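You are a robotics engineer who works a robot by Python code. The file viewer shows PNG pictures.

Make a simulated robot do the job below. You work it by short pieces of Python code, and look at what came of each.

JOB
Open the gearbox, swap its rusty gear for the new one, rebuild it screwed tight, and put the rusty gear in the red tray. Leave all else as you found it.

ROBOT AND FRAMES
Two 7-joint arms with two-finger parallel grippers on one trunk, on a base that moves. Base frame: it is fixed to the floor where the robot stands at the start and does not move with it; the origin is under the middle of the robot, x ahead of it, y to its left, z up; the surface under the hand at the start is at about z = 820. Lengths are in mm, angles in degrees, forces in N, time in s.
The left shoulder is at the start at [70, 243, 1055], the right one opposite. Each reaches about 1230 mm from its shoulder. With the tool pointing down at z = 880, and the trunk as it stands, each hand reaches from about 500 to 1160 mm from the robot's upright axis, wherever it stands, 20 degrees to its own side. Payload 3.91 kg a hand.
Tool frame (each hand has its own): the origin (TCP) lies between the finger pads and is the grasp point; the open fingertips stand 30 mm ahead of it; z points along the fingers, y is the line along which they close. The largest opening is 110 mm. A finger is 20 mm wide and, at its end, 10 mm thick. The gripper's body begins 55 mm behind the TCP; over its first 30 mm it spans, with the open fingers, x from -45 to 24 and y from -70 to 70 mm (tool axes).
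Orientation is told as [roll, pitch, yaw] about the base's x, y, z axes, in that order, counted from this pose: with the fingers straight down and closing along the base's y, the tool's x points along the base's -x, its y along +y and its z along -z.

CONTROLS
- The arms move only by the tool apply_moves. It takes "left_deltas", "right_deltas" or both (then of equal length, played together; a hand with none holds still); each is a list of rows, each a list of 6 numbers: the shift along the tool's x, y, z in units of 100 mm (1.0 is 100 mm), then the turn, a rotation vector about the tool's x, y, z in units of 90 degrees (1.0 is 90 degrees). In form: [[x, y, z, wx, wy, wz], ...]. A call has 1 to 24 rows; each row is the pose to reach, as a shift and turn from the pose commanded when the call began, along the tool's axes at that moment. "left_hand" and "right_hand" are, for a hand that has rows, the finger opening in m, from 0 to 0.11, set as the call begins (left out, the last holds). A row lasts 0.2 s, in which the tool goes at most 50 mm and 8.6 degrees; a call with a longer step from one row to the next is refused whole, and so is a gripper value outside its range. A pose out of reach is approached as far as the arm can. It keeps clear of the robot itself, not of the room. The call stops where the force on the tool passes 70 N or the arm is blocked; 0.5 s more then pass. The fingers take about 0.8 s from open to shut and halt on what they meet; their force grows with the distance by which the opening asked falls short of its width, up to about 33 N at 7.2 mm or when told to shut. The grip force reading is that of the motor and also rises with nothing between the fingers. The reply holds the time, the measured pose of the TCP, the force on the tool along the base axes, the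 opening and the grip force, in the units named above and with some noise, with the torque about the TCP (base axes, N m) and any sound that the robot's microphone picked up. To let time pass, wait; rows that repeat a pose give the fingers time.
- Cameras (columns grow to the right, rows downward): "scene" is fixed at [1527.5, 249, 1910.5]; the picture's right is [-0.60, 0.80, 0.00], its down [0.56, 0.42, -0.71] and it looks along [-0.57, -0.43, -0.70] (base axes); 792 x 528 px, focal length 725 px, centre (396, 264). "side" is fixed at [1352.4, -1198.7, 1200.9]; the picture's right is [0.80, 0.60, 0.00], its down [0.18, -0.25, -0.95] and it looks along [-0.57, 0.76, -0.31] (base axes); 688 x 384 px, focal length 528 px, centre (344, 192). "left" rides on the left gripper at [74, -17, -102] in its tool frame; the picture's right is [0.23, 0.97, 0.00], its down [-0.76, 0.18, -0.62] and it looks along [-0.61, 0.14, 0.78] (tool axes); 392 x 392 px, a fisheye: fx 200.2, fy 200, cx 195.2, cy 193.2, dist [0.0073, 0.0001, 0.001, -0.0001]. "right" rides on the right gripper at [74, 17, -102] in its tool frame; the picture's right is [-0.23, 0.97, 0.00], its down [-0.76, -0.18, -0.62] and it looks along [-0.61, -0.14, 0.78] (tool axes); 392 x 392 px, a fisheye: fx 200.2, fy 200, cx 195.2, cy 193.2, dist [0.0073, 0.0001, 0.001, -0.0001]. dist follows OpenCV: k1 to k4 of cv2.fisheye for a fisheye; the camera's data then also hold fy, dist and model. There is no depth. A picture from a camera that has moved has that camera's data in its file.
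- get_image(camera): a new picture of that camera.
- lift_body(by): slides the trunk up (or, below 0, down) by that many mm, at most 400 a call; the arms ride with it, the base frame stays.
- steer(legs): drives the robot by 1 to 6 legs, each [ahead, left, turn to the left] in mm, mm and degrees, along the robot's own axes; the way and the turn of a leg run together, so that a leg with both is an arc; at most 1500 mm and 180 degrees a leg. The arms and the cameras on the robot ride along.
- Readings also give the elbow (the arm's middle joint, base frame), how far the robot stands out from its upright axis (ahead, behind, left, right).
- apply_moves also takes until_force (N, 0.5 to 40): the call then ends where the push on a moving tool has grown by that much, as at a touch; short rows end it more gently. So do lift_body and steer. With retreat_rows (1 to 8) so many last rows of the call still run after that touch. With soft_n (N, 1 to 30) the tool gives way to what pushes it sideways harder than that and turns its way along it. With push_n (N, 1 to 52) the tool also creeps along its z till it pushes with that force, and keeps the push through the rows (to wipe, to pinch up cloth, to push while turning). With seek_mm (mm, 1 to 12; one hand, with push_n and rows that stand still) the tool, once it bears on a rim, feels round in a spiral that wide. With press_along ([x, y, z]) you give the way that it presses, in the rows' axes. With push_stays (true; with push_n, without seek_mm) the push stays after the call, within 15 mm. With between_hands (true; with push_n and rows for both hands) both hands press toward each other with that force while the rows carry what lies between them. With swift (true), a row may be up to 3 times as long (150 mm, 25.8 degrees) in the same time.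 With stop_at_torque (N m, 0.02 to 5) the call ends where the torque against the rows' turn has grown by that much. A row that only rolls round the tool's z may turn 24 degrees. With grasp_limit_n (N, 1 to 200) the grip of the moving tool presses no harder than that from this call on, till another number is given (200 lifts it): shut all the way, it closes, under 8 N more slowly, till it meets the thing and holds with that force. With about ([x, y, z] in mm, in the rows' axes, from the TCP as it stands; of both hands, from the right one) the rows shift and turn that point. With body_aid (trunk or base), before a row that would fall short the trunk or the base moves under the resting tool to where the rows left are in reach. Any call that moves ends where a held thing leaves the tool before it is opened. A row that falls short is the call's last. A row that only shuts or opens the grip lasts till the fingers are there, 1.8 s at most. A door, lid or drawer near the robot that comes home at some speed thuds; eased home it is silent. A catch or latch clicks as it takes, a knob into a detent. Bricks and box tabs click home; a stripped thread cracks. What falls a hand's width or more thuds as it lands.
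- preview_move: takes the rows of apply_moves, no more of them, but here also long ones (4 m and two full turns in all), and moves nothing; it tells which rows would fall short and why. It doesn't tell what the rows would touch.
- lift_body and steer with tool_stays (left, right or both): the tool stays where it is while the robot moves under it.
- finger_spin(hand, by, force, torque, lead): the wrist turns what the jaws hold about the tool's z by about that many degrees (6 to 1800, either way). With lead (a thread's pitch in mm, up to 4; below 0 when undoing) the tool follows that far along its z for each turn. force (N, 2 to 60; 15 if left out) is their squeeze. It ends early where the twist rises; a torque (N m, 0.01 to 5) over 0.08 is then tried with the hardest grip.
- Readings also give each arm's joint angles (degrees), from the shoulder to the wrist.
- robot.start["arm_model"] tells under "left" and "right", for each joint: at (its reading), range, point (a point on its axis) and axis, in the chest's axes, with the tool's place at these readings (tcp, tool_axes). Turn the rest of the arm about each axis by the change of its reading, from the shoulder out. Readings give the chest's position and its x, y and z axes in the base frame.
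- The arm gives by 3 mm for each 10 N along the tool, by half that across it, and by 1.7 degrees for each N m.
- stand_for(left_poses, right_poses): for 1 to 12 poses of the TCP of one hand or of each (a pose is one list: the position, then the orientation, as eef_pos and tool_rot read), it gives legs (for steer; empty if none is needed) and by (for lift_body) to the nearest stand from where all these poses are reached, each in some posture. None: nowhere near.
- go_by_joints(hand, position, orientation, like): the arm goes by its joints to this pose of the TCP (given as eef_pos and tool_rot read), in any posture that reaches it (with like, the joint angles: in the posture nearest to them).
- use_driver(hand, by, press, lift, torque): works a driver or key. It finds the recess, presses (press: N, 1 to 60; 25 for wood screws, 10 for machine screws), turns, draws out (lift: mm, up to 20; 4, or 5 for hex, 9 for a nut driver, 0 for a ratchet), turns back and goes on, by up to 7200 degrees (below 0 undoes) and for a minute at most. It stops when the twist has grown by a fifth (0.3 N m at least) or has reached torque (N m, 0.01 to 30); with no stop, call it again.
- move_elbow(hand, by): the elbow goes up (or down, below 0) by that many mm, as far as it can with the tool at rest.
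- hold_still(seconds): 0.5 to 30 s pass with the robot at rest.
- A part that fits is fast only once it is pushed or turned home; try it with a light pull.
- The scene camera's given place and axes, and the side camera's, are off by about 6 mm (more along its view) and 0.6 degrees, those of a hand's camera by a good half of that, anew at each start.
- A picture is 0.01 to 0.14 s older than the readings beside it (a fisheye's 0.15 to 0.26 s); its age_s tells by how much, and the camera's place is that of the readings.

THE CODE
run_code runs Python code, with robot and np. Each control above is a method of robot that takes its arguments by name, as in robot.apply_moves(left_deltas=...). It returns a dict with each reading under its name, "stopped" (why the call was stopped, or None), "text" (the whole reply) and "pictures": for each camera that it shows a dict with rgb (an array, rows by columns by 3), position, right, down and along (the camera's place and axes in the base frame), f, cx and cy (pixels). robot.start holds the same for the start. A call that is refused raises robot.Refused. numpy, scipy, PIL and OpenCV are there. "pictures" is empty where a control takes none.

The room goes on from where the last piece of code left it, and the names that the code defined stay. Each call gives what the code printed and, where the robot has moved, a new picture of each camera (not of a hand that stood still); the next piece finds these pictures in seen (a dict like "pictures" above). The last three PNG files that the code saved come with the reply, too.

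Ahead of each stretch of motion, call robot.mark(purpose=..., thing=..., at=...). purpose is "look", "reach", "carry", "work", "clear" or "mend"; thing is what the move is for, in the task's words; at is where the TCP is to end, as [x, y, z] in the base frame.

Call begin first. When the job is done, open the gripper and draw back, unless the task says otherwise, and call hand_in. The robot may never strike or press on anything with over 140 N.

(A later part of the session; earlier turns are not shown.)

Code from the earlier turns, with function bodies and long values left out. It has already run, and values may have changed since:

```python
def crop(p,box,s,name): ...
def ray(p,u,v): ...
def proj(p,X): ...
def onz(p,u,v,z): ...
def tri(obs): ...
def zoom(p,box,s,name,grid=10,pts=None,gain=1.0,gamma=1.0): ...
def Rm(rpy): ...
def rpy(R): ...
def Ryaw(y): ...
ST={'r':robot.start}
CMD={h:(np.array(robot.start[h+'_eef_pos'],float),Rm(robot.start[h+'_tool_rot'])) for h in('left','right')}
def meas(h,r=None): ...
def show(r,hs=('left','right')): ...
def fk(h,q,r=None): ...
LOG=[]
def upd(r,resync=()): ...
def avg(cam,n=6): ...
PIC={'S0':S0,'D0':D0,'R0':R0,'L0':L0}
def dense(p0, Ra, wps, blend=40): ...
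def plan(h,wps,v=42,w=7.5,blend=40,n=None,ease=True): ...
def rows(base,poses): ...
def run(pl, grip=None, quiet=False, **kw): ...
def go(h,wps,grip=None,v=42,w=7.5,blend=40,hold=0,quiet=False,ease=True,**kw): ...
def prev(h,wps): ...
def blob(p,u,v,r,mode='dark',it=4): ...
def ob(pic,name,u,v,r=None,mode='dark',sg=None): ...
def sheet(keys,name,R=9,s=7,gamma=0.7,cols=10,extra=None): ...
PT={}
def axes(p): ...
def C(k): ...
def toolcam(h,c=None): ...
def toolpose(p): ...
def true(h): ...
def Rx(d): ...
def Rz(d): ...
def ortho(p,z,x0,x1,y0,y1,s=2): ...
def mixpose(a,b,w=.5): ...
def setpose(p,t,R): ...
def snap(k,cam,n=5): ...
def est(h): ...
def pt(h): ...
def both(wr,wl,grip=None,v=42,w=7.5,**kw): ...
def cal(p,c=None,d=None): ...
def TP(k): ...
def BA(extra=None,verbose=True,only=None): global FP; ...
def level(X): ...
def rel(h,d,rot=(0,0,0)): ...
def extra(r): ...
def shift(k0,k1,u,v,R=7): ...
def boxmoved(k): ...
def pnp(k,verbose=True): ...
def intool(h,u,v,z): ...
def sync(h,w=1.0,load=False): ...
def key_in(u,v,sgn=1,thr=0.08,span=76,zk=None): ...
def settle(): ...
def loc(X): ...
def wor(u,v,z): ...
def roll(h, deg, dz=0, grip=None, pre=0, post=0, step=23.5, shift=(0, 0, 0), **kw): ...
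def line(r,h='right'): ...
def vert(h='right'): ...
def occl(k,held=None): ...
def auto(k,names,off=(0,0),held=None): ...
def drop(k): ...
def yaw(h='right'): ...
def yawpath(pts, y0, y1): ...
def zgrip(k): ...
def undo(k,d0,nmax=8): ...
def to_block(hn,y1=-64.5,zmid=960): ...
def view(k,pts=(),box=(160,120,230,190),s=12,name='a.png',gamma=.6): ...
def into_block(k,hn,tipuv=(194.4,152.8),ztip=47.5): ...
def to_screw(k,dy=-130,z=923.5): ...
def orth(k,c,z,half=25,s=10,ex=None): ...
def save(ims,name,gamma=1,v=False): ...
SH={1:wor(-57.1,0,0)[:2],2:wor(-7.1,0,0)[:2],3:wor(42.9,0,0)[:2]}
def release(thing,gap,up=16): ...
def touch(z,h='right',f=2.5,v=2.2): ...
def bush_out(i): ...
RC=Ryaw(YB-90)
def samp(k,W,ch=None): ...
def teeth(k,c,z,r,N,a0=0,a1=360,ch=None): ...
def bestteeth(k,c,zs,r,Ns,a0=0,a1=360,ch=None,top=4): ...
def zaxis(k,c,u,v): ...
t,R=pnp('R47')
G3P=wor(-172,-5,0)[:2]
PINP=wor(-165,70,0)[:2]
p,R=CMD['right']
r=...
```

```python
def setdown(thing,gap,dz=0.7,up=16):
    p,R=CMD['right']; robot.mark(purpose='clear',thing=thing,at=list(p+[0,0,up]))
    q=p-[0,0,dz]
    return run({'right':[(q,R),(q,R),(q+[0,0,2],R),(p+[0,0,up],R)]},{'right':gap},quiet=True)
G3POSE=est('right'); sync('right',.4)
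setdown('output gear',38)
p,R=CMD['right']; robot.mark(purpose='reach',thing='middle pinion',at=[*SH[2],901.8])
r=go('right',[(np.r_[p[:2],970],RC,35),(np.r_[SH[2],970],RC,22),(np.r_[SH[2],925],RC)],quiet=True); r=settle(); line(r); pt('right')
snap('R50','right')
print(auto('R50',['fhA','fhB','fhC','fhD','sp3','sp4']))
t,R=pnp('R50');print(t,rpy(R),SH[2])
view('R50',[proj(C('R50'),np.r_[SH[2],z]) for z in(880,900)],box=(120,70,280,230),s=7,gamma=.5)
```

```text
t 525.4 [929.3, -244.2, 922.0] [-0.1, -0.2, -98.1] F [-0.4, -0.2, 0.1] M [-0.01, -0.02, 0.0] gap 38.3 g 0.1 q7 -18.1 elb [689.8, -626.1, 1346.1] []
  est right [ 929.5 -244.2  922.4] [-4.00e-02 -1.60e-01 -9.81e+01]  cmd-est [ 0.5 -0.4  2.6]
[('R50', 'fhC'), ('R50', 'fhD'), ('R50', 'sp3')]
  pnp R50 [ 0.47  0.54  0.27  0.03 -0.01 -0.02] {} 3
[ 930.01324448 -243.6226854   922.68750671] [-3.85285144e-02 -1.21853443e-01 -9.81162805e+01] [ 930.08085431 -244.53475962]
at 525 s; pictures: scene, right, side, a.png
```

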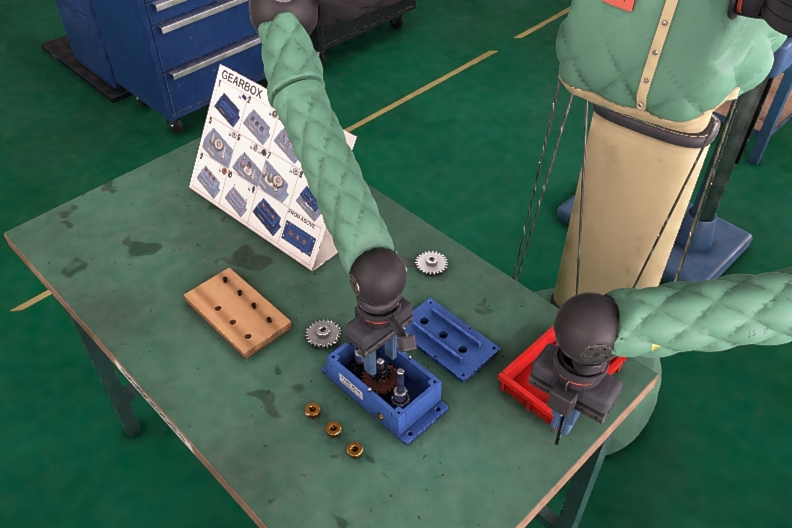

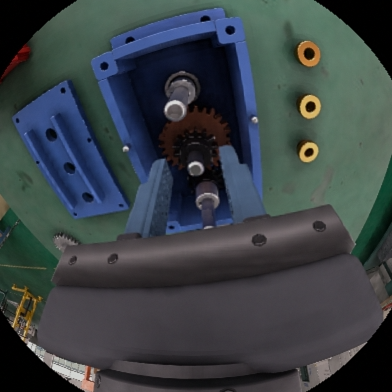

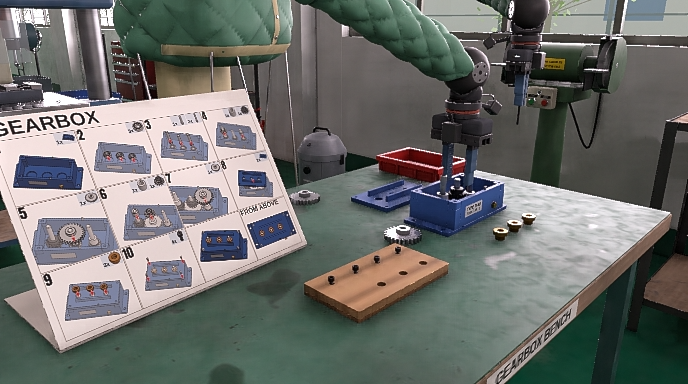

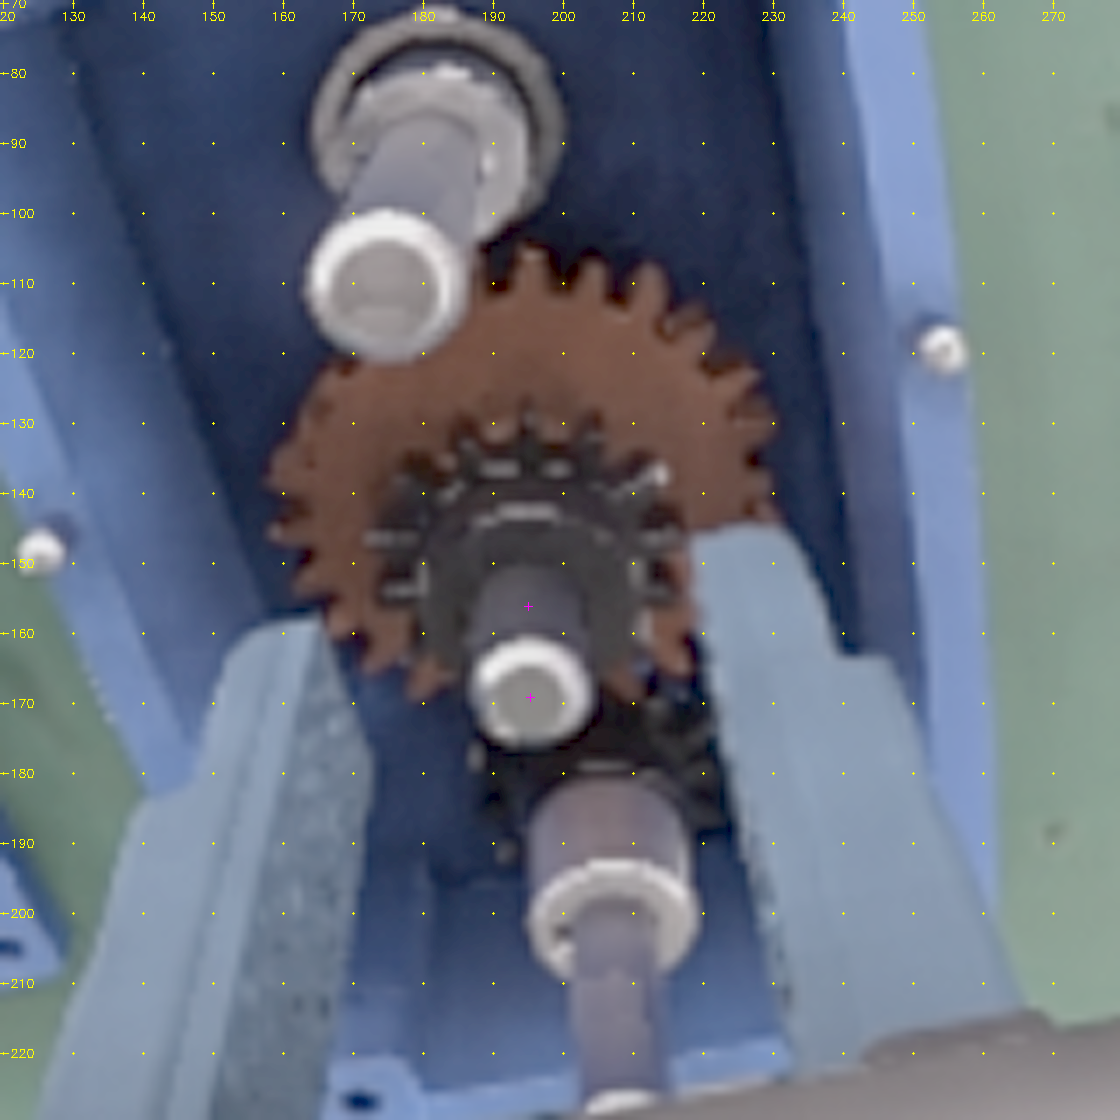

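```python
CMD['right']=TP('R50')
r=go('right',[(np.r_[SH[2],902.0],RC)],v=5,until_force=3,ease=False,quiet=True);line(r)
if not r['stopped']:
    r=run({'right':[CMD['right']]*3},{'right':16},quiet=True);line(r)
    snap('R51','right')
    robot.mark(purpose='carry',thing='middle pinion',at=[*PINP,862])
    p,R=CMD['right']; F=np.array(r['right_wrist_force']); p=p+np.r_[F[:2]*0.15,0]
    r=go('right',[(np.r_[p[:2],948],R)],v=5,until_force=8,ease=False,quiet=True);line(r)
    snap('R52','right');snap('D52','side')
    view('R51',box=(140,100,260,210),s=7,gamma=.5);view('R52',box=(140,100,260,210),s=7,gamma=.5,name='c.png'); zoom(PIC['D52'],(420,140,510,215),10,'b.png',gamma=.8)
```

```text
t 527.4 [931.5, -246.0, 902.5] [0.0, -0.2, -98.1] F [0.2, -0.2, 0.1] M [0.04, -0.02, 0.03] gap 38.3 g 0.0 q7 -18.5 elb [685.9, -622.3, 1337.6] []
  t 528.4 [930.1, -245.3, 903.1] [0.1, 0.2, -98.2] F [-0.7, 0.2, 0.2] M [0.0, -0.03, 0.04] gap 25.0 g 28.4 q7 -18.3 elb [684.8, -619.9, 1338.2] []
  t 530.8 [929.7, -245.7, 950.1] [0.2, 0.2, -98.2] F [0.1, -0.1, -1.6] M [0.0, 0.01, 0.0] gap 25.0 g 28.5 q7 -17.9 elb [683.2, -635.8, 1361.3] []
at 531 s; pictures: scene, right, side, a.png, c.png, b.png
```

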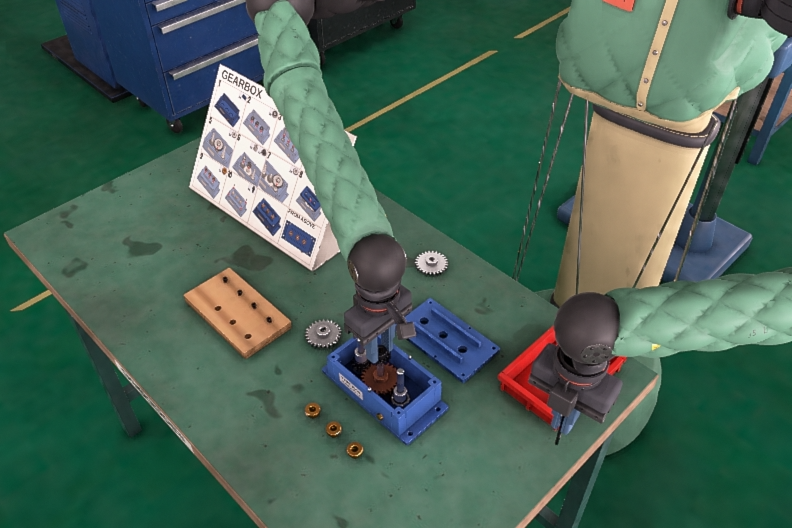

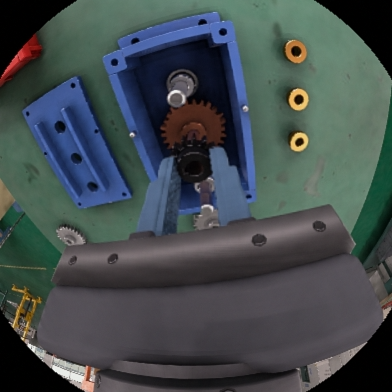

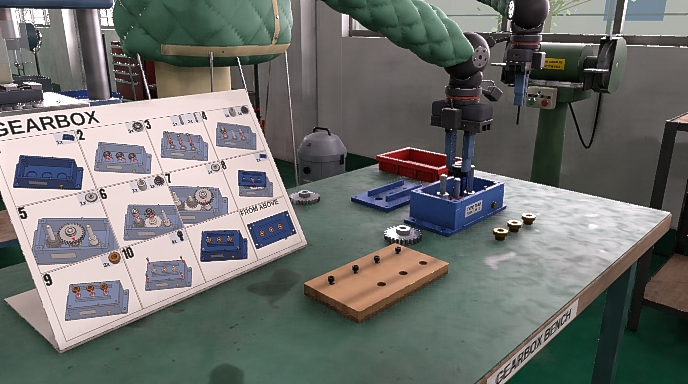

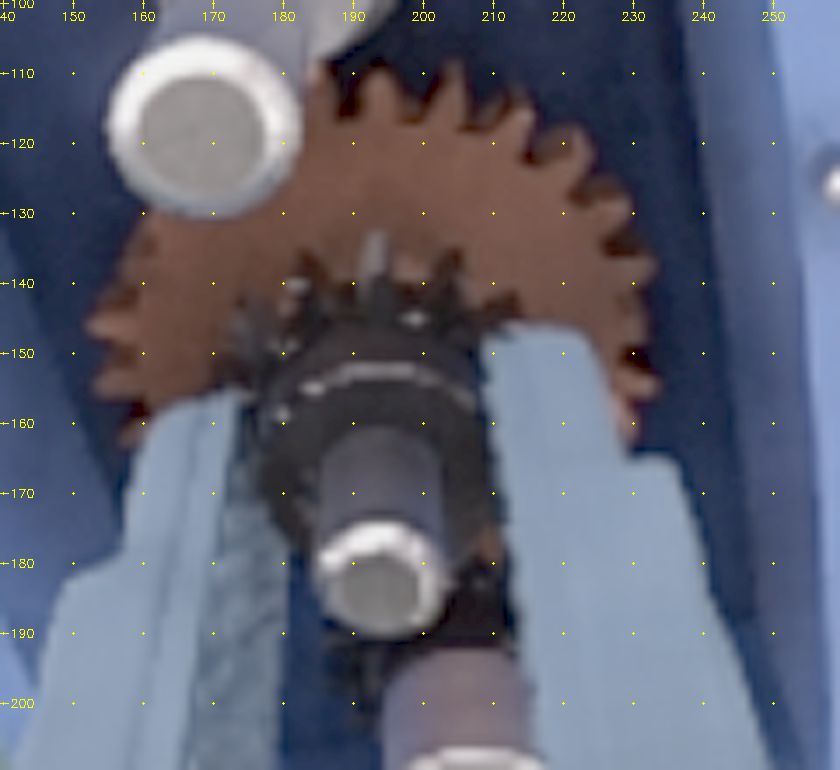

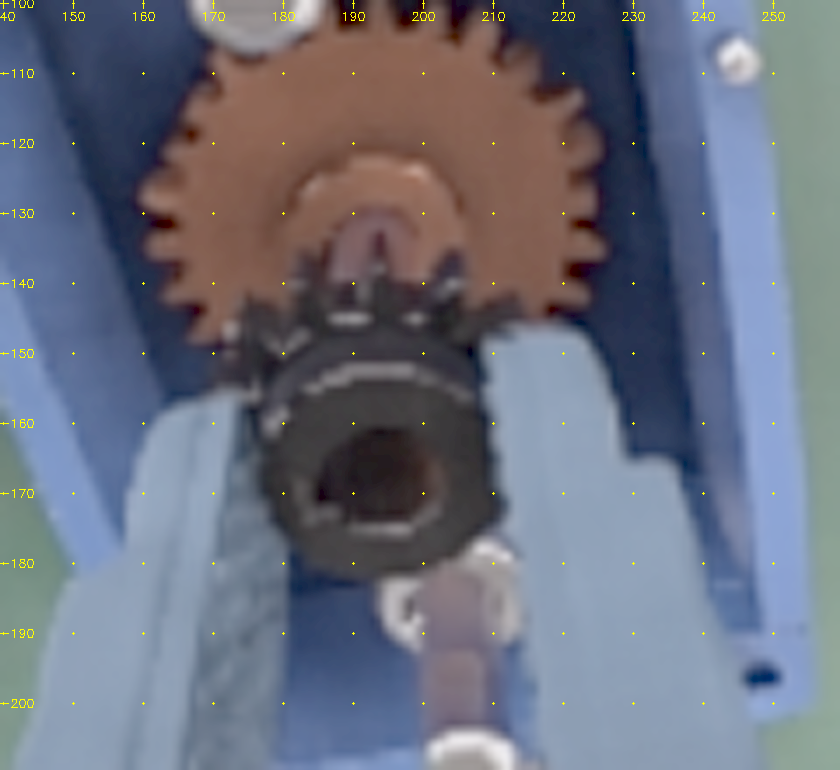

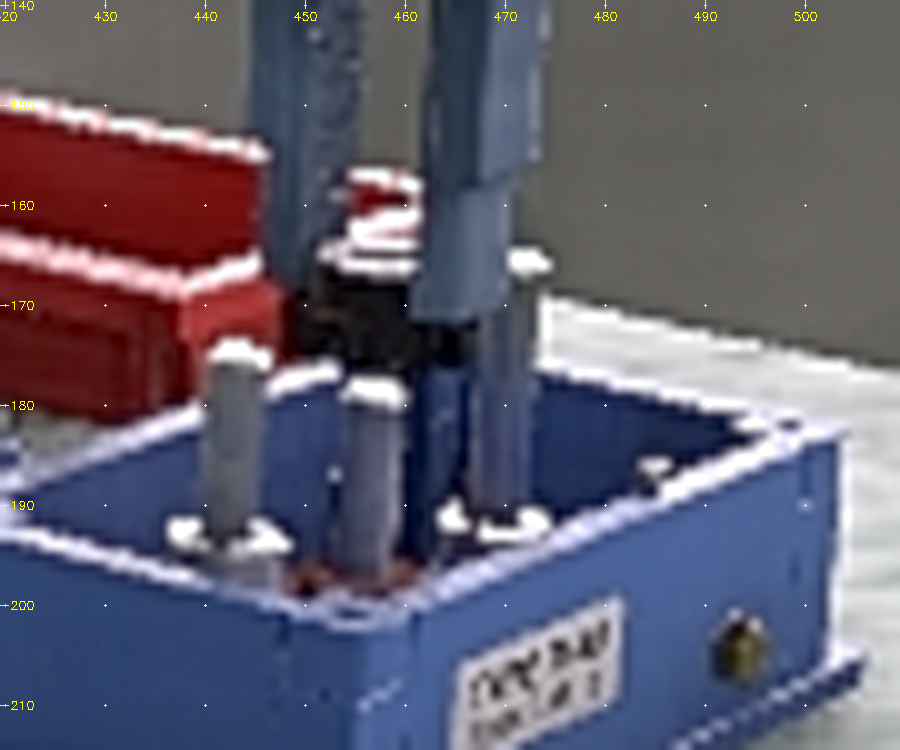

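```python
p,R=CMD['right']
r=go('right',[(np.r_[p[:2],978],R,14),(np.r_[PINP,978],R,30),(np.r_[PINP,870],R)],v=36,quiet=True);line(r)
r=touch(855,f=3);pt('right'); PINPOSE=est('right'); snap('R53','right'); sync('right',.4)
setdown('middle pinion',38)
p,R=CMD['right']; robot.mark(purpose='reach',thing='rusty gear',at=[*SH[2],882])
r=go('right',[(np.r_[p[:2],970],RC,35),(np.r_[SH[2],970],RC,22),(np.r_[SH[2],912],RC)],quiet=True); r=settle(); line(r); pt('right')
snap('R54','right')
print(auto('R54',['fhA','fhB','fhC','fhD','sp3','sp4']))
t,R=pnp('R54');print(t,rpy(R),SH[2])
for k in('R50','R51','R52'): auto(k,['fhA','fhB','fhC','fhD']); pnp(k)
for k in('R50','R52','R54'): print(k,[(int(z),*np.round(teeth(k,SH[2],z,33,26,0,170,'rb'),2)) for z in(849,850,851,852)])
view('R54',[proj(C('R54'),np.r_[SH[2],z]) for z in(860,900)],box=(120,70,280,230),s=7,gamma=.5)
```

```text
t 533.7 [975.3, -413.2, 868.4] [0.0, 0.2, -98.2] F [0.7, -1.1, -0.8] M [-0.04, 0.03, 0.01] gap 25.0 g 28.6 q7 -35.3 elb [641.3, -698.4, 1326.2] []
  t 535.6 [978.7, -410.0, 860.8] [0.0, 0.1, -98.1] F [0.4, 0.6, -1.2] M [0.02, -0.02, 0.04] gap 25.0 g 28.4 q7 -35.5 elb [644.4, -693.0, 1322.5] ["stopped in row 7 (right hand): the force on the tool changed by as much as was asked; the commanded pose now lies on the row's line, as far along as the tool got"]
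  est right [ 978.9 -410.2  860.7] [ 4.000e-02  1.300e-01 -9.811e+01]  cmd-est [-1.5 -0.4  0. ]
  t 540.5 [932.2, -245.5, 914.3] [0.0, 0.1, -98.1] F [-0.2, 0.2, -1.0] M [0.02, -0.01, -0.01] gap 37.9 g 0.2 q7 -18.6 elb [685.6, -624.3, 1342.6] []
  est right [ 932.1 -245.7  914.3] [-1.000e-02  8.000e-02 -9.809e+01]  cmd-est [-2.1  1.1 -2.3]
[('R54', 'fhC'), ('R54', 'fhD'), ('R54', 'sp3')]
  pnp R54 [-0.3  -0.45 -0.28 -0.01  0.03  0.01] {} 3
[ 931.84129    -246.1019453   913.97700694] [-4.28816263e-02  6.70779966e-02 -9.80878499e+01] [ 930.08085431 -244.53475962]
  pnp R50 [ 0.47  0.56  0.27  0.03 -0.01 -0.02] {} 3
  pnp R51 [ 0.33 -0.43 -0.09 -0.01 -0.01 -0.  ] {} 2
  pnp R52 [ 0.03 -0.01 -1.18 -0.03 -0.   -0.01] {'fhD': [0.6, -0.2]} 2
R50 [(849, np.float64(3.24), np.float64(12.4)), (850, np.float64(3.24), np.float64(12.46)), (851, np.float64(3.07), np.float64(12.51)), (852, np.float64(2.73), np.float64(12.57))]
R52 [(849, np.float64(3.45), np.float64(13.02)), (850, np.float64(4.0), np.float64(12.92)), (851, np.float64(4.41), np.float64(12.83)), (852, np.float64(4.65), np.float64(12.7))]
R54 [(849, np.float64(4.0), np.float64(13.0)), (850, np.float64(4.31), np.float64(12.89)), (851, np.float64(4.36), np.float64(12.78)), (852, np.float64(4.14), np.float64(12.64))]
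at 541 s; pictures: scene, right, side, a.png
```

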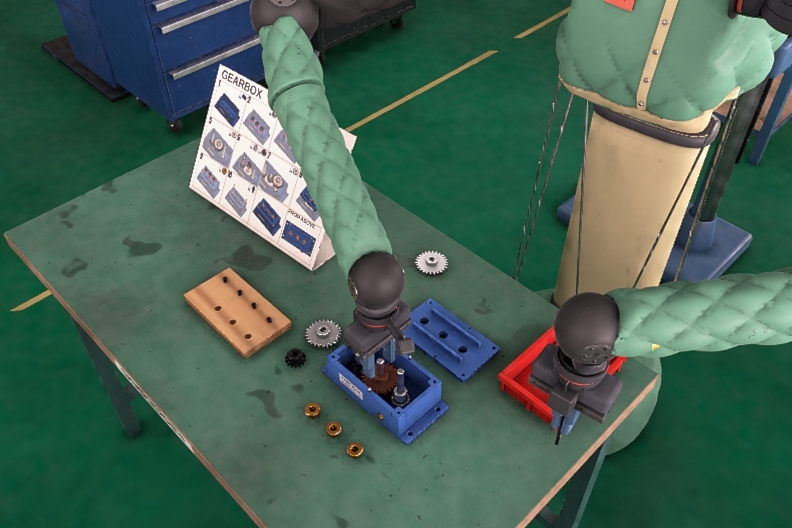

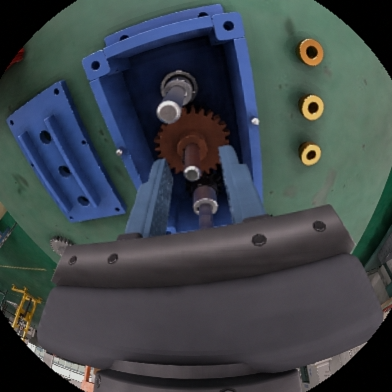

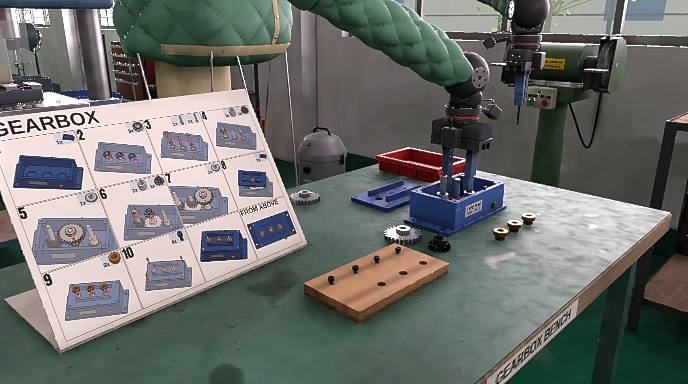

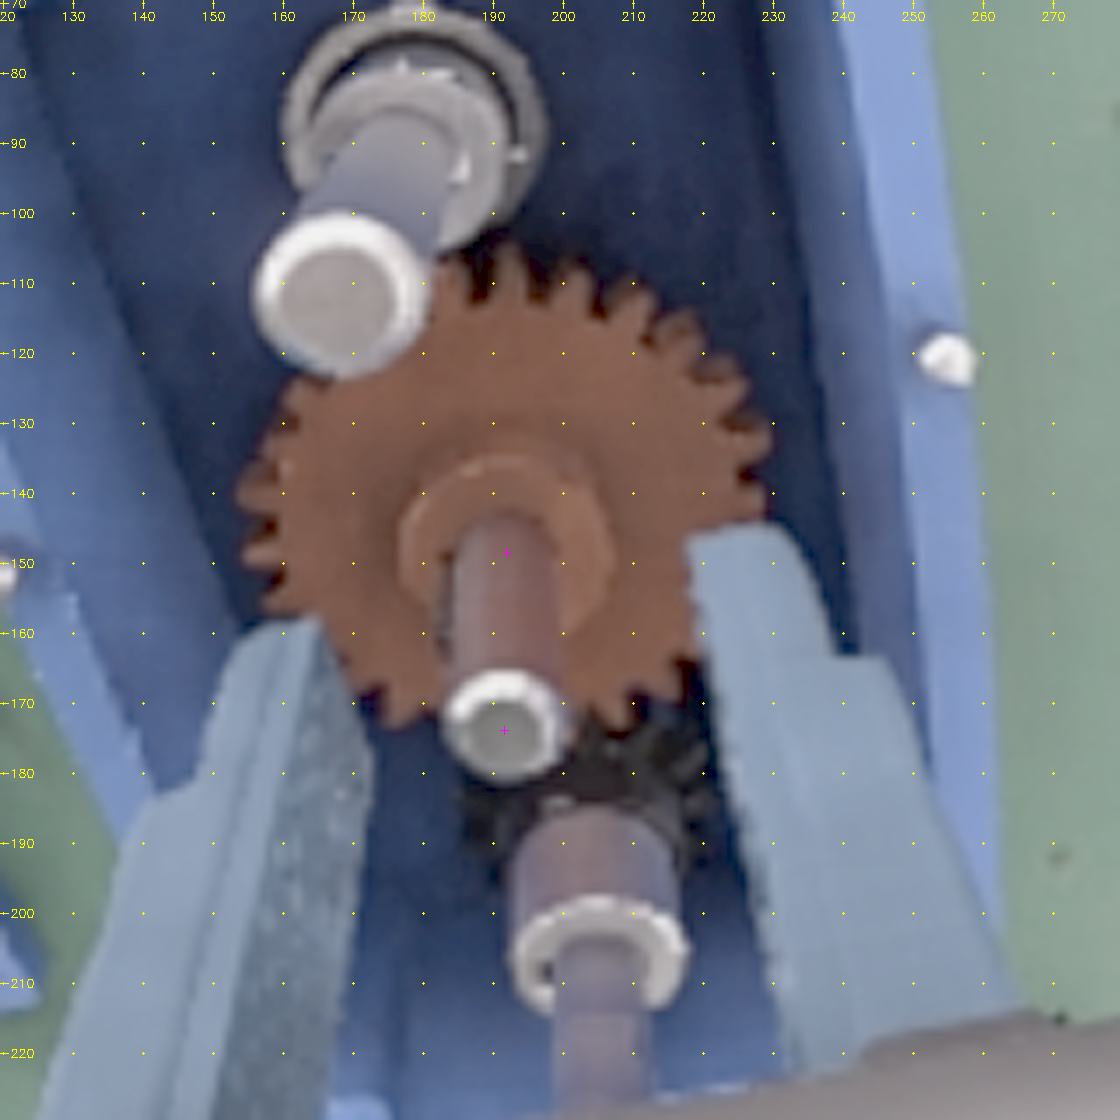

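```python
CMD['right']=TP('R54')
r=go('right',[(np.r_[SH[2],902],RC)],v=8,quiet=True,ease=False)
r=go('right',[(np.r_[SH[2],882.0],RC)],v=5,until_force=3,ease=False,quiet=True);line(r)
if r['right_eef_pos'][2]<885:
    if r['stopped']: sync('right'); CMD['right']=(CMD['right'][0],RC)
    r=run({'right':[CMD['right']]*3},{'right':16},quiet=True);line(r)
    snap('R55','right')
    RP=np.array([722,-395.])
    robot.mark(purpose='carry',thing='rusty gear',at=[*RP,862])
    p,R=CMD['right']; F=np.array(r['right_wrist_force']); p=p+np.r_[F[:2]*0.15,0]
    r=go('right',[(np.r_[p[:2],915],R)],v=4,until_force=9,ease=False,quiet=True);line(r)
    snap('R56','right');snap('D56','side')
    view('R55',box=(130,100,270,220),s=7,gamma=.5);view('R56',box=(130,100,270,220),s=7,gamma=.5,name='c.png'); zoom(PIC['D56'],(420,140,510,215),10,'b.png',gamma=.8)
```

```text
t 542.9 [927.3, -244.8, 880.0] [0.0, 0.1, -98.1] F [0.1, 0.7, 2.1] M [0.03, -0.02, 0.04] gap 38.0 g 0.0 q7 -18.4 elb [686.6, -619.4, 1319.9] ["stopped in row 4 (right hand): the force on the tool changed by as much as was asked; the commanded pose now lies on the row's line, as far along as the tool got"]
  t 544.1 [928.4, -244.3, 882.0] [0.1, 0.0, -98.1] F [2.8, -1.0, 2.9] M [-0.03, -0.06, 0.0] gap 25.4 g 31.1 q7 -18.5 elb [686.6, -619.4, 1319.9] []
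  t 546.3 [928.4, -245.0, 916.8] [0.0, 0.0, -98.1] F [-0.2, 0.2, -2.4] M [0.0, -0.03, 0.01] gap 25.4 g 30.5 q7 -18.1 elb [686.2, -629.5, 1340.3] []
at 546 s; pictures: scene, right, side, a.png, c.png, b.png
```

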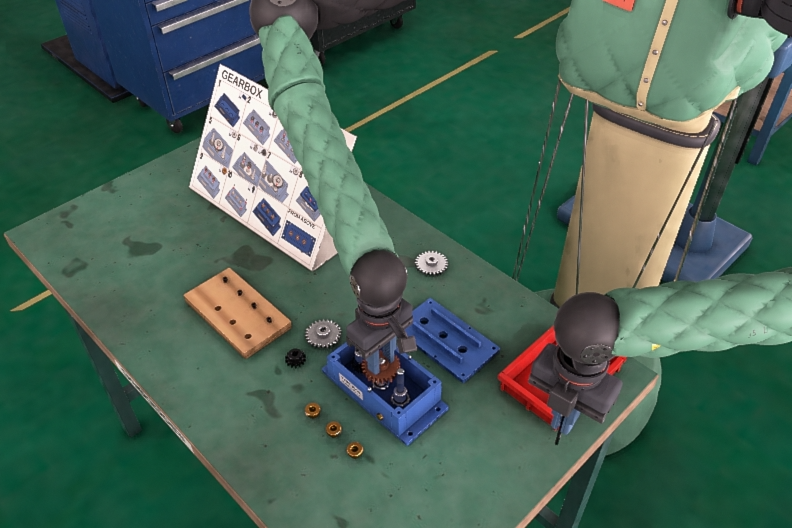

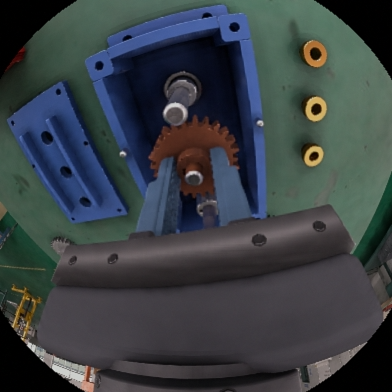

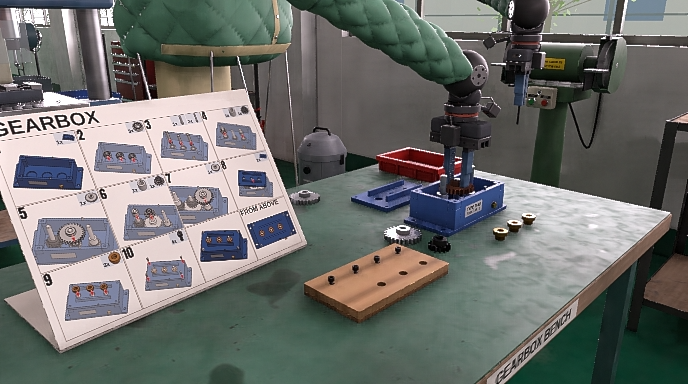

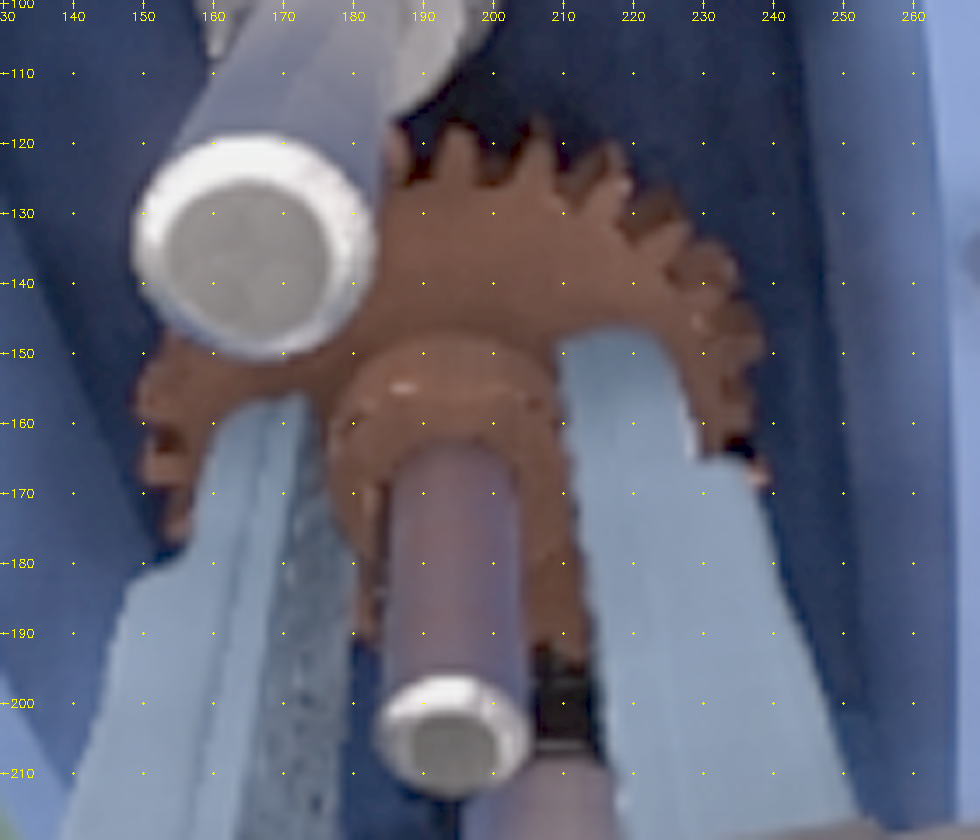

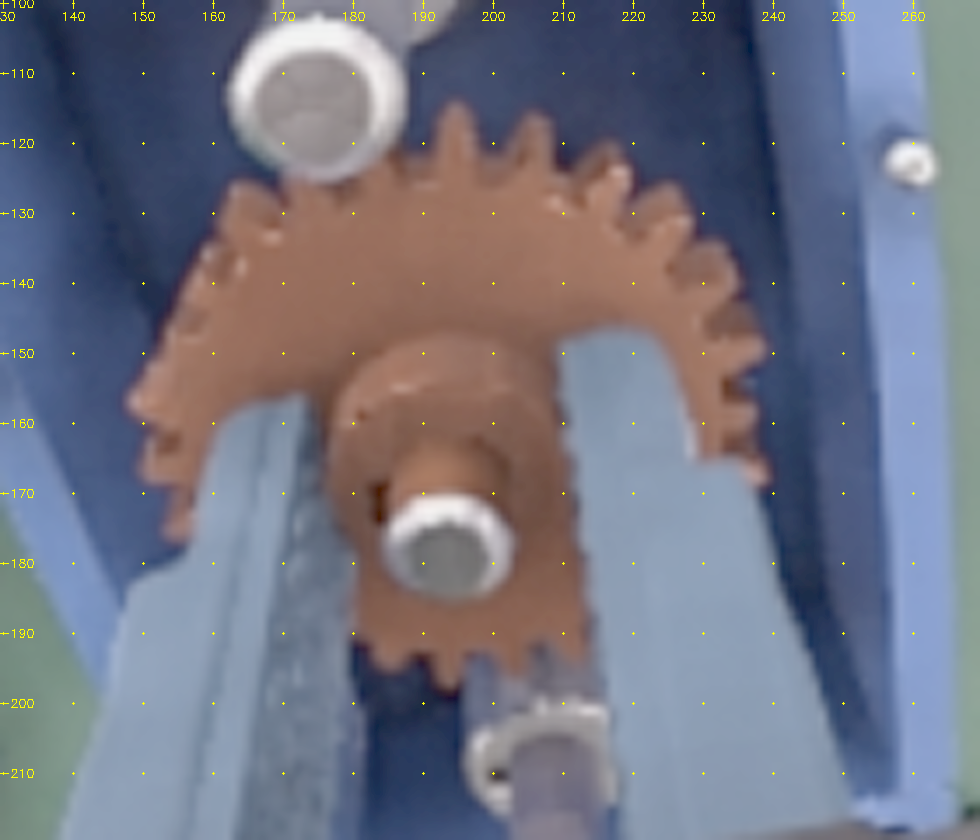

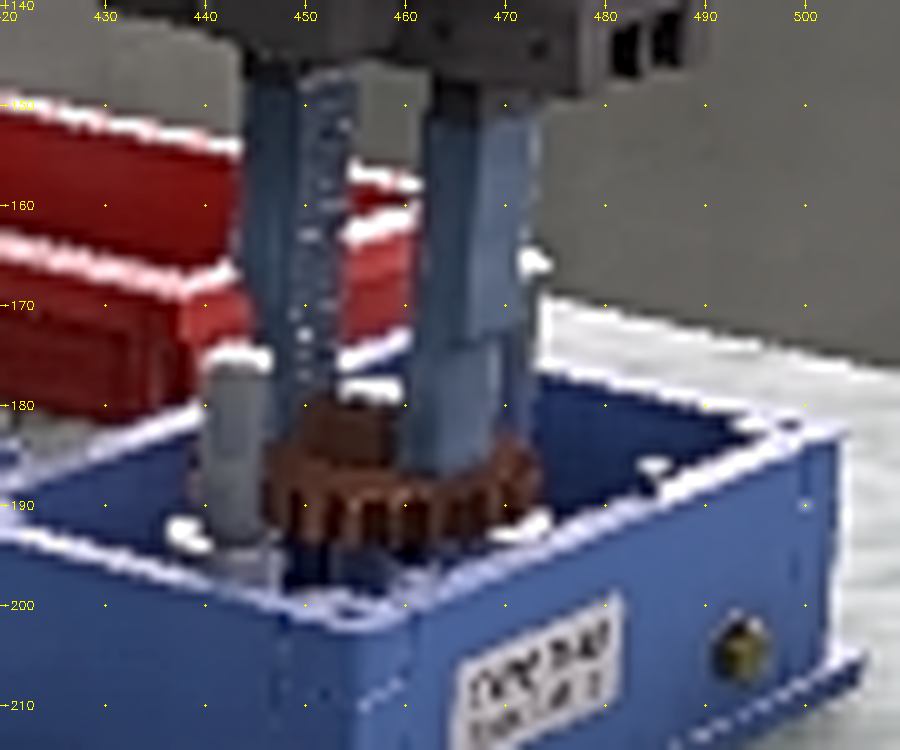

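```python
def shoulder(r=None):
    r=r or ST['r']; return np.array(r['chest position'])+np.array(r['chest axes']).T@np.array([60.8,-239.7,1.9])
def swiv(r):
    S=shoulder(r); t,R=meas('right',r); W=t-190*R[:,2]; E=np.array(r['right_elbow']); n=(W-S)/np.linalg.norm(W-S)
    up=np.array([0,0,1.])-n[2]*n; up/=np.linalg.norm(up); out=np.cross(n,up); return np.degrees(np.arctan2((E-S)@up,(E-S)@out)),np.linalg.norm(E-S),np.linalg.norm(W-E)
def elbow(t,sw):
    S=shoulder(); W=np.array(t)+[0,0,190.]; d=np.linalg.norm(W-S); n=(W-S)/d; a,b=540.,502.
    x=(a*a-b*b+d*d)/(2*d); h=np.sqrt(max(a*a-x*x,0)); up=np.array([0,0,1.])-n[2]*n; up/=np.linalg.norm(up); out=np.cross(n,up)
    return S+n*x+h*(np.cos(np.radians(sw))*out+np.sin(np.radians(sw))*up),W
TR=np.array([633,-530,1085.]);BR=np.array([784,-543,821.]);BL=np.array([749,-965,821.])
BOARD=np.array([BR+(TR-BR)*a+(BL-BR)*b for a in np.linspace(0,1,30) for b in np.linspace(0,1,44)])
def clear(t,sw):
    E,W=elbow(t,sw); s=np.linspace(0,1,30)[:,None]; Pp=W+(E-W)*s
    return round(float(np.min(np.linalg.norm(Pp[:,None]-BOARD[None],axis=2)))),E.round()
print([np.round(swiv(r)).tolist() for r in LOG[-60::12]],np.round(swiv(ST['r'])))
for nm,t in [('h1',[926,-652,873]),('G3',[903,-408,861]),('RP',[722,-395,861]),('new',[619,-353,861]),('alt',[625,-215,861]),('tray',[710,5,880])]:
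    print(nm,[(sw,*clear(t,sw)) for sw in(10,25,45,60)])
```

```text
[[23.0, 538.0, 510.0], [21.0, 537.0, 513.0], [17.0, 536.0, 517.0], [17.0, 536.0, 513.0], [18.0, 539.0, 512.0]] [ 17. 541. 511.]
h1 [(10, 119, array([ 502., -820., 1274.])), (25, 164, array([ 540., -808., 1344.])), (45, 211, array([ 595., -762., 1424.])), (60, 235, array([ 636., -709., 1468.]))]
G3 [(10, 133, array([ 594., -738., 1270.])), (25, 179, array([ 634., -712., 1346.])), (45, 218, array([ 681., -645., 1434.])), (60, 242, array([ 708., -574., 1482.]))]
RP [(10, 45, array([ 525., -802., 1270.])), (25, 78, array([ 584., -770., 1355.])), (45, 115, array([ 653., -688., 1453.])), (60, 137, array([ 692., -603., 1507.]))]
new [(10, 65, array([ 526., -798., 1263.])), (25, 80, array([ 595., -758., 1347.])), (45, 118, array([ 670., -663., 1442.])), (60, 145, array([ 708., -568., 1496.]))]
alt [(10, 105, array([ 647., -668., 1266.])), (25, 166, array([ 695., -611., 1351.])), (45, 238, array([ 733., -502., 1448.])), (60, 279, array([ 738., -403., 1503.]))]
tray [(10, 234, array([ 729., -449., 1283.])), (25, 322, array([ 745., -399., 1366.])), (45, 418, array([ 738., -310., 1460.])), (60, 472, array([ 713., -231., 1513.]))]
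at 546 s; pictures: none, as the robot has not moved
```

```python
RP=np.array([632,-205.])
robot.mark(purpose='carry',thing='rusty gear',at=[*RP,861])
p,R=CMD['right']
r=go('right',[(np.r_[p[:2],947],R)],v=5,until_force=8,ease=False,quiet=True);line(r)
if not r['stopped']:
    r=go('right',[(np.r_[p[:2],982],R)],v=18,quiet=True)
    r=upd(robot.move_elbow(hand='right',by=170)); line(r); print(np.round(swiv(r)))
    snap('R57','right');snap('S57','scene')
    sync('right',.5)
    prev('right',[(np.r_[RP,980],RC),(np.r_[RP,861],RC),(np.r_[PT['g'][:2],900],RC),(np.r_[PT['g'][:2],861],RC)])
    r=go('right',[(np.r_[RP,980],RC,50),(np.r_[RP,870],RC)],v=40,quiet=True);line(r); print(np.round(swiv(r)))
    r=touch(855,f=3.5);pt('right'); RPOSE=est('right'); snap('R58','right');snap('S58','scene')
    view('R57',box=(130,70,270,220),s=7,gamma=.4); zoom(PIC['S58'],(315,315,455,450),9,'b.png',gamma=.55)
```

```text
t 548.2 [929.2, -244.4, 947.7] [0.0, 0.0, -98.1] F [-0.9, -0.2, -3.1] M [-0.02, -0.07, -0.02] gap 25.4 g 31.1 q7 -18.0 elb [682.1, -635.1, 1355.8] []
  t 551.0 [929.5, -244.2, 983.1] [-0.1, 0.0, -98.1] F [-0.3, 0.7, -2.4] M [0.02, 0.01, 0.02] gap 25.4 g 31.1 q7 -23.1 elb [707.9, -515.7, 1546.3] []
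[ 51. 537. 512.]
every row is in reach
  t 553.9 [632.8, -207.6, 870.7] [0.0, 0.0, -98.1] F [0.2, 0.3, -3.1] M [0.01, -0.01, 0.03] gap 25.4 g 31.1 q7 21.3 elb [684.7, -627.0, 1333.5] []
[ 20. 541. 503.]
  t 555.7 [632.1, -207.5, 859.3] [0.0, 0.0, -98.1] F [-0.7, -0.1, -2.9] M [-0.01, 0.0, -0.01] gap 25.4 g 30.8 q7 19.5 elb [674.5, -635.6, 1305.3] ["stopped in row 7 (right hand): the force on the tool changed by as much as was asked; the commanded pose now lies on the row's line, as far along as the tool got"]
  est right [ 632.6 -207.5  860.2] [-1.000e-02  2.000e-02 -9.813e+01]  cmd-est [-0.6  2.5  0. ]
at 556 s; pictures: scene, right, side, a.png, b.png
```

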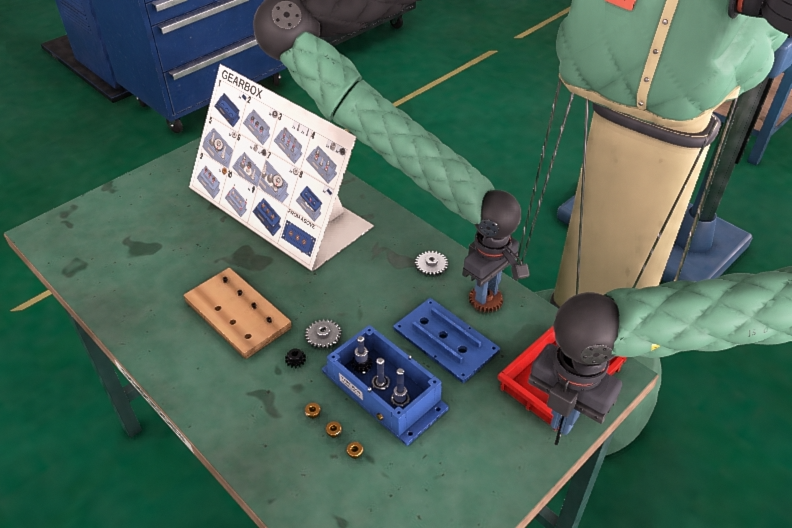

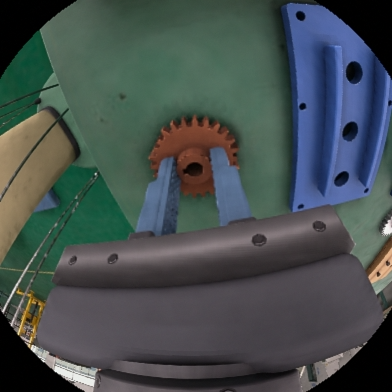

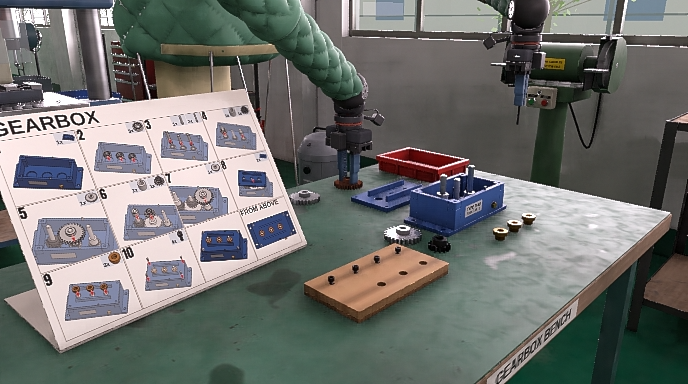

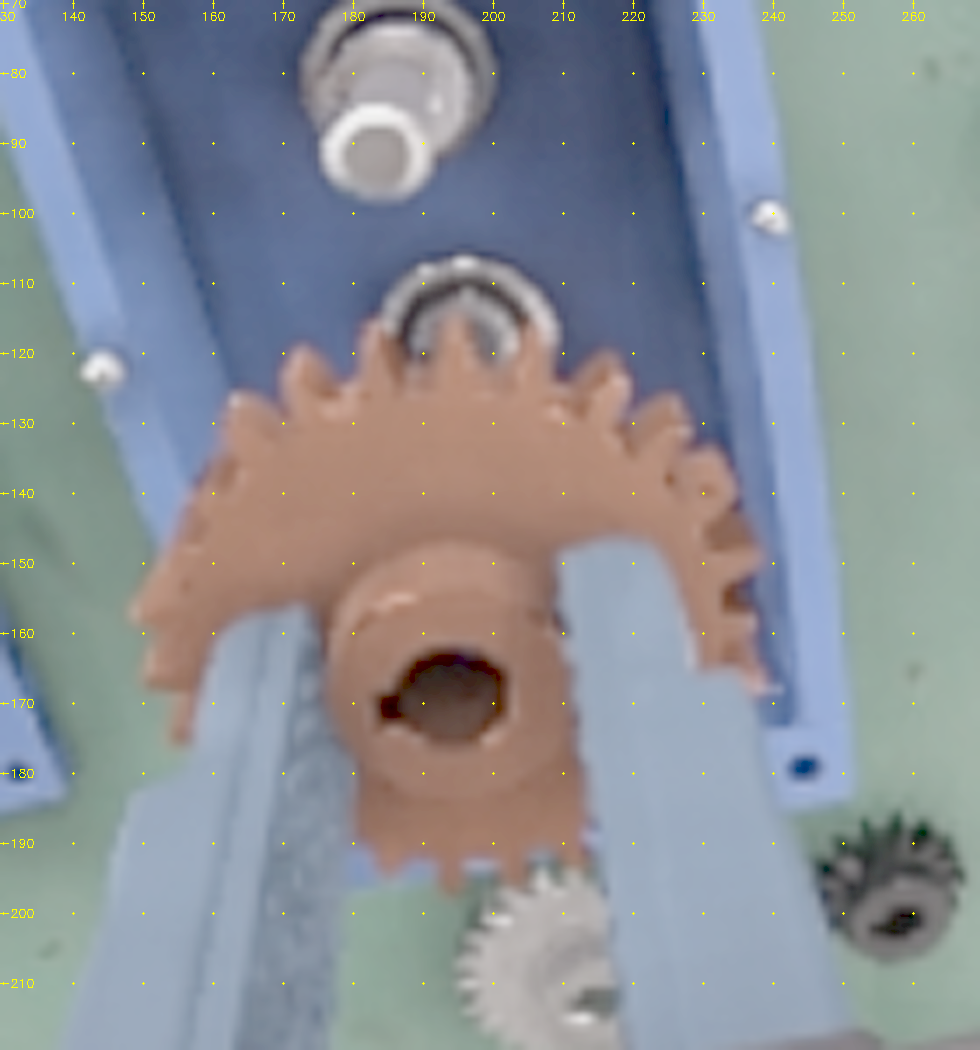

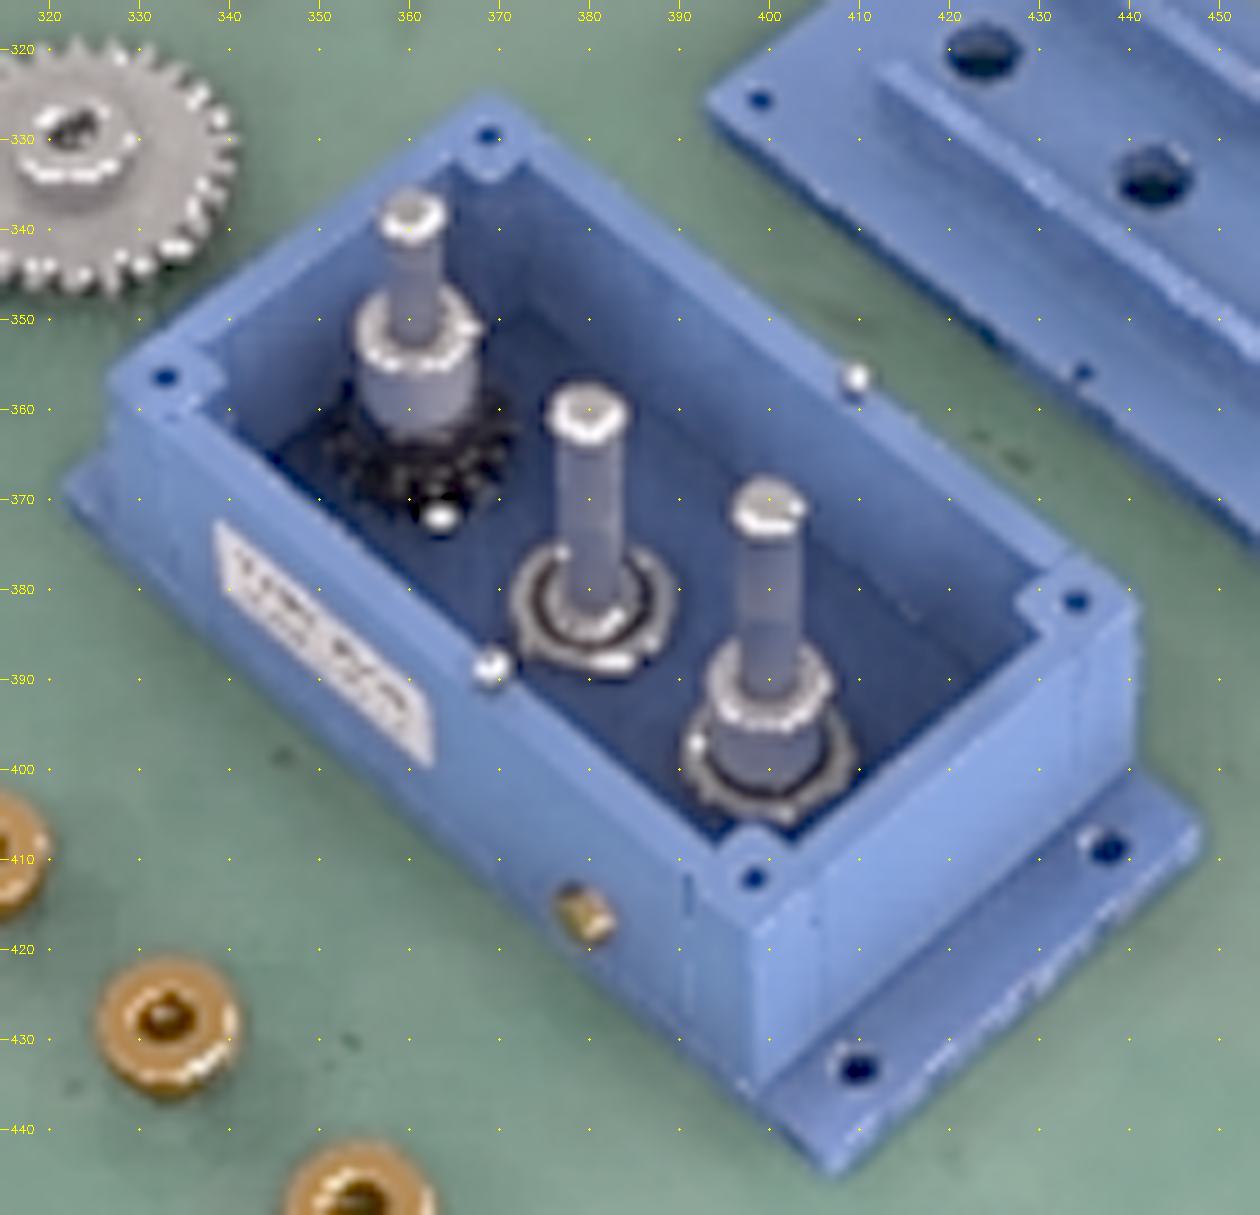

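```python
snap('D58','side')
print(tri([(C('S0'),356.5,136.5),(C('D0'),244.5,89),(C('R1'),234.7,68.3)]),tri([(C('S0'),311.5,270.5),(C('D0'),306.5,244)]))
TR=tri([(C('S0'),356.5,136.5),(C('D0'),244.5,89),(C('R1'),234.7,68.3)])[0];BR=tri([(C('S0'),311.5,270.5),(C('D0'),306.5,244)])[0];BL=tri([(C('S0'),189,187),(C('D0'),60.5,352)])[0]
BOARD=np.array([BR+(TR-BR)*a+(BL-BR)*b for a in np.linspace(0,1,30) for b in np.linspace(0,1,44)])
t,R=est('right');W=t+[0,0,190];E=np.array(ST['r']['right_elbow']);n=(E-W)/np.linalg.norm(E-W)
q=C('S58');pts=[]
for s in(100,150,200,250,300,400):
    c=W+n*s; side=np.cross(n,c-q['position']);side/=np.linalg.norm(side)
    pts+=[proj(q,c+side*x) for x in(-60,-40,0,40,60)]
zoom(PIC['S58'],(240,0,540,250),4,'a.png',pts=pts,grid=0)
print(np.round(swiv(ST['r'])))
for z in(861,900,950):print(z,[(sw,clear([619,-353,z],sw)[0]) for sw in(-20,-10,0,5,10,15,20,30,45,60)])
_sh=shoulder
for nm,d in [('up90',[0,0,90]),('left100',[0,100,0]),('back60',[-60,0,0]),('left150',[0,150,0])]:
    shoulder=lambda r=None,d=d:_sh(r)+d
    print(nm,[(sw,clear([619,-353,861],sw)[0]) for sw in(-20,-10,0,5,10,15,20,30,45,60)])
shoulder=_sh
```

```text
(array([ 635.70712423, -530.87303818, 1082.89649729]), [array([-0.8, -0.2]), array([-0.1,  0.3]), array([ 0.6, -0.4])]) (array([ 785.78208157, -542.56693631,  823.28801408]), [array([ 0. , -0.2]), array([0.2, 0.2])])
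[ 17. 540. 501.]
861 [(-20, 103), (-10, 85), (0, 72), (5, 69), (10, 69), (15, 71), (20, 76), (30, 91), (45, 120), (60, 146)]
900 [(-20, 99), (-10, 88), (0, 85), (5, 86), (10, 90), (15, 96), (20, 103), (30, 118), (45, 143), (60, 163)]
950 [(-20, 107), (-10, 106), (0, 113), (5, 119), (10, 125), (15, 132), (20, 140), (30, 155), (45, 173), (60, 185)]
up90 [(-20, 108), (-10, 92), (0, 82), (5, 80), (10, 80), (15, 82), (20, 86), (30, 100), (45, 125), (60, 149)]
left100 [(-20, 135), (-10, 121), (0, 108), (5, 103), (10, 100), (15, 98), (20, 98), (30, 104), (45, 122), (60, 144)]
back60 [(-20, 112), (-10, 96), (0, 85), (5, 82), (10, 81), (15, 83), (20, 87), (30, 99), (45, 124), (60, 148)]
left150 [(-20, 149), (-10, 136), (0, 125), (5, 120), (10, 116), (15, 113), (20, 112), (30, 114), (45, 127), (60, 146)]
at 556 s; pictures: a.png
```

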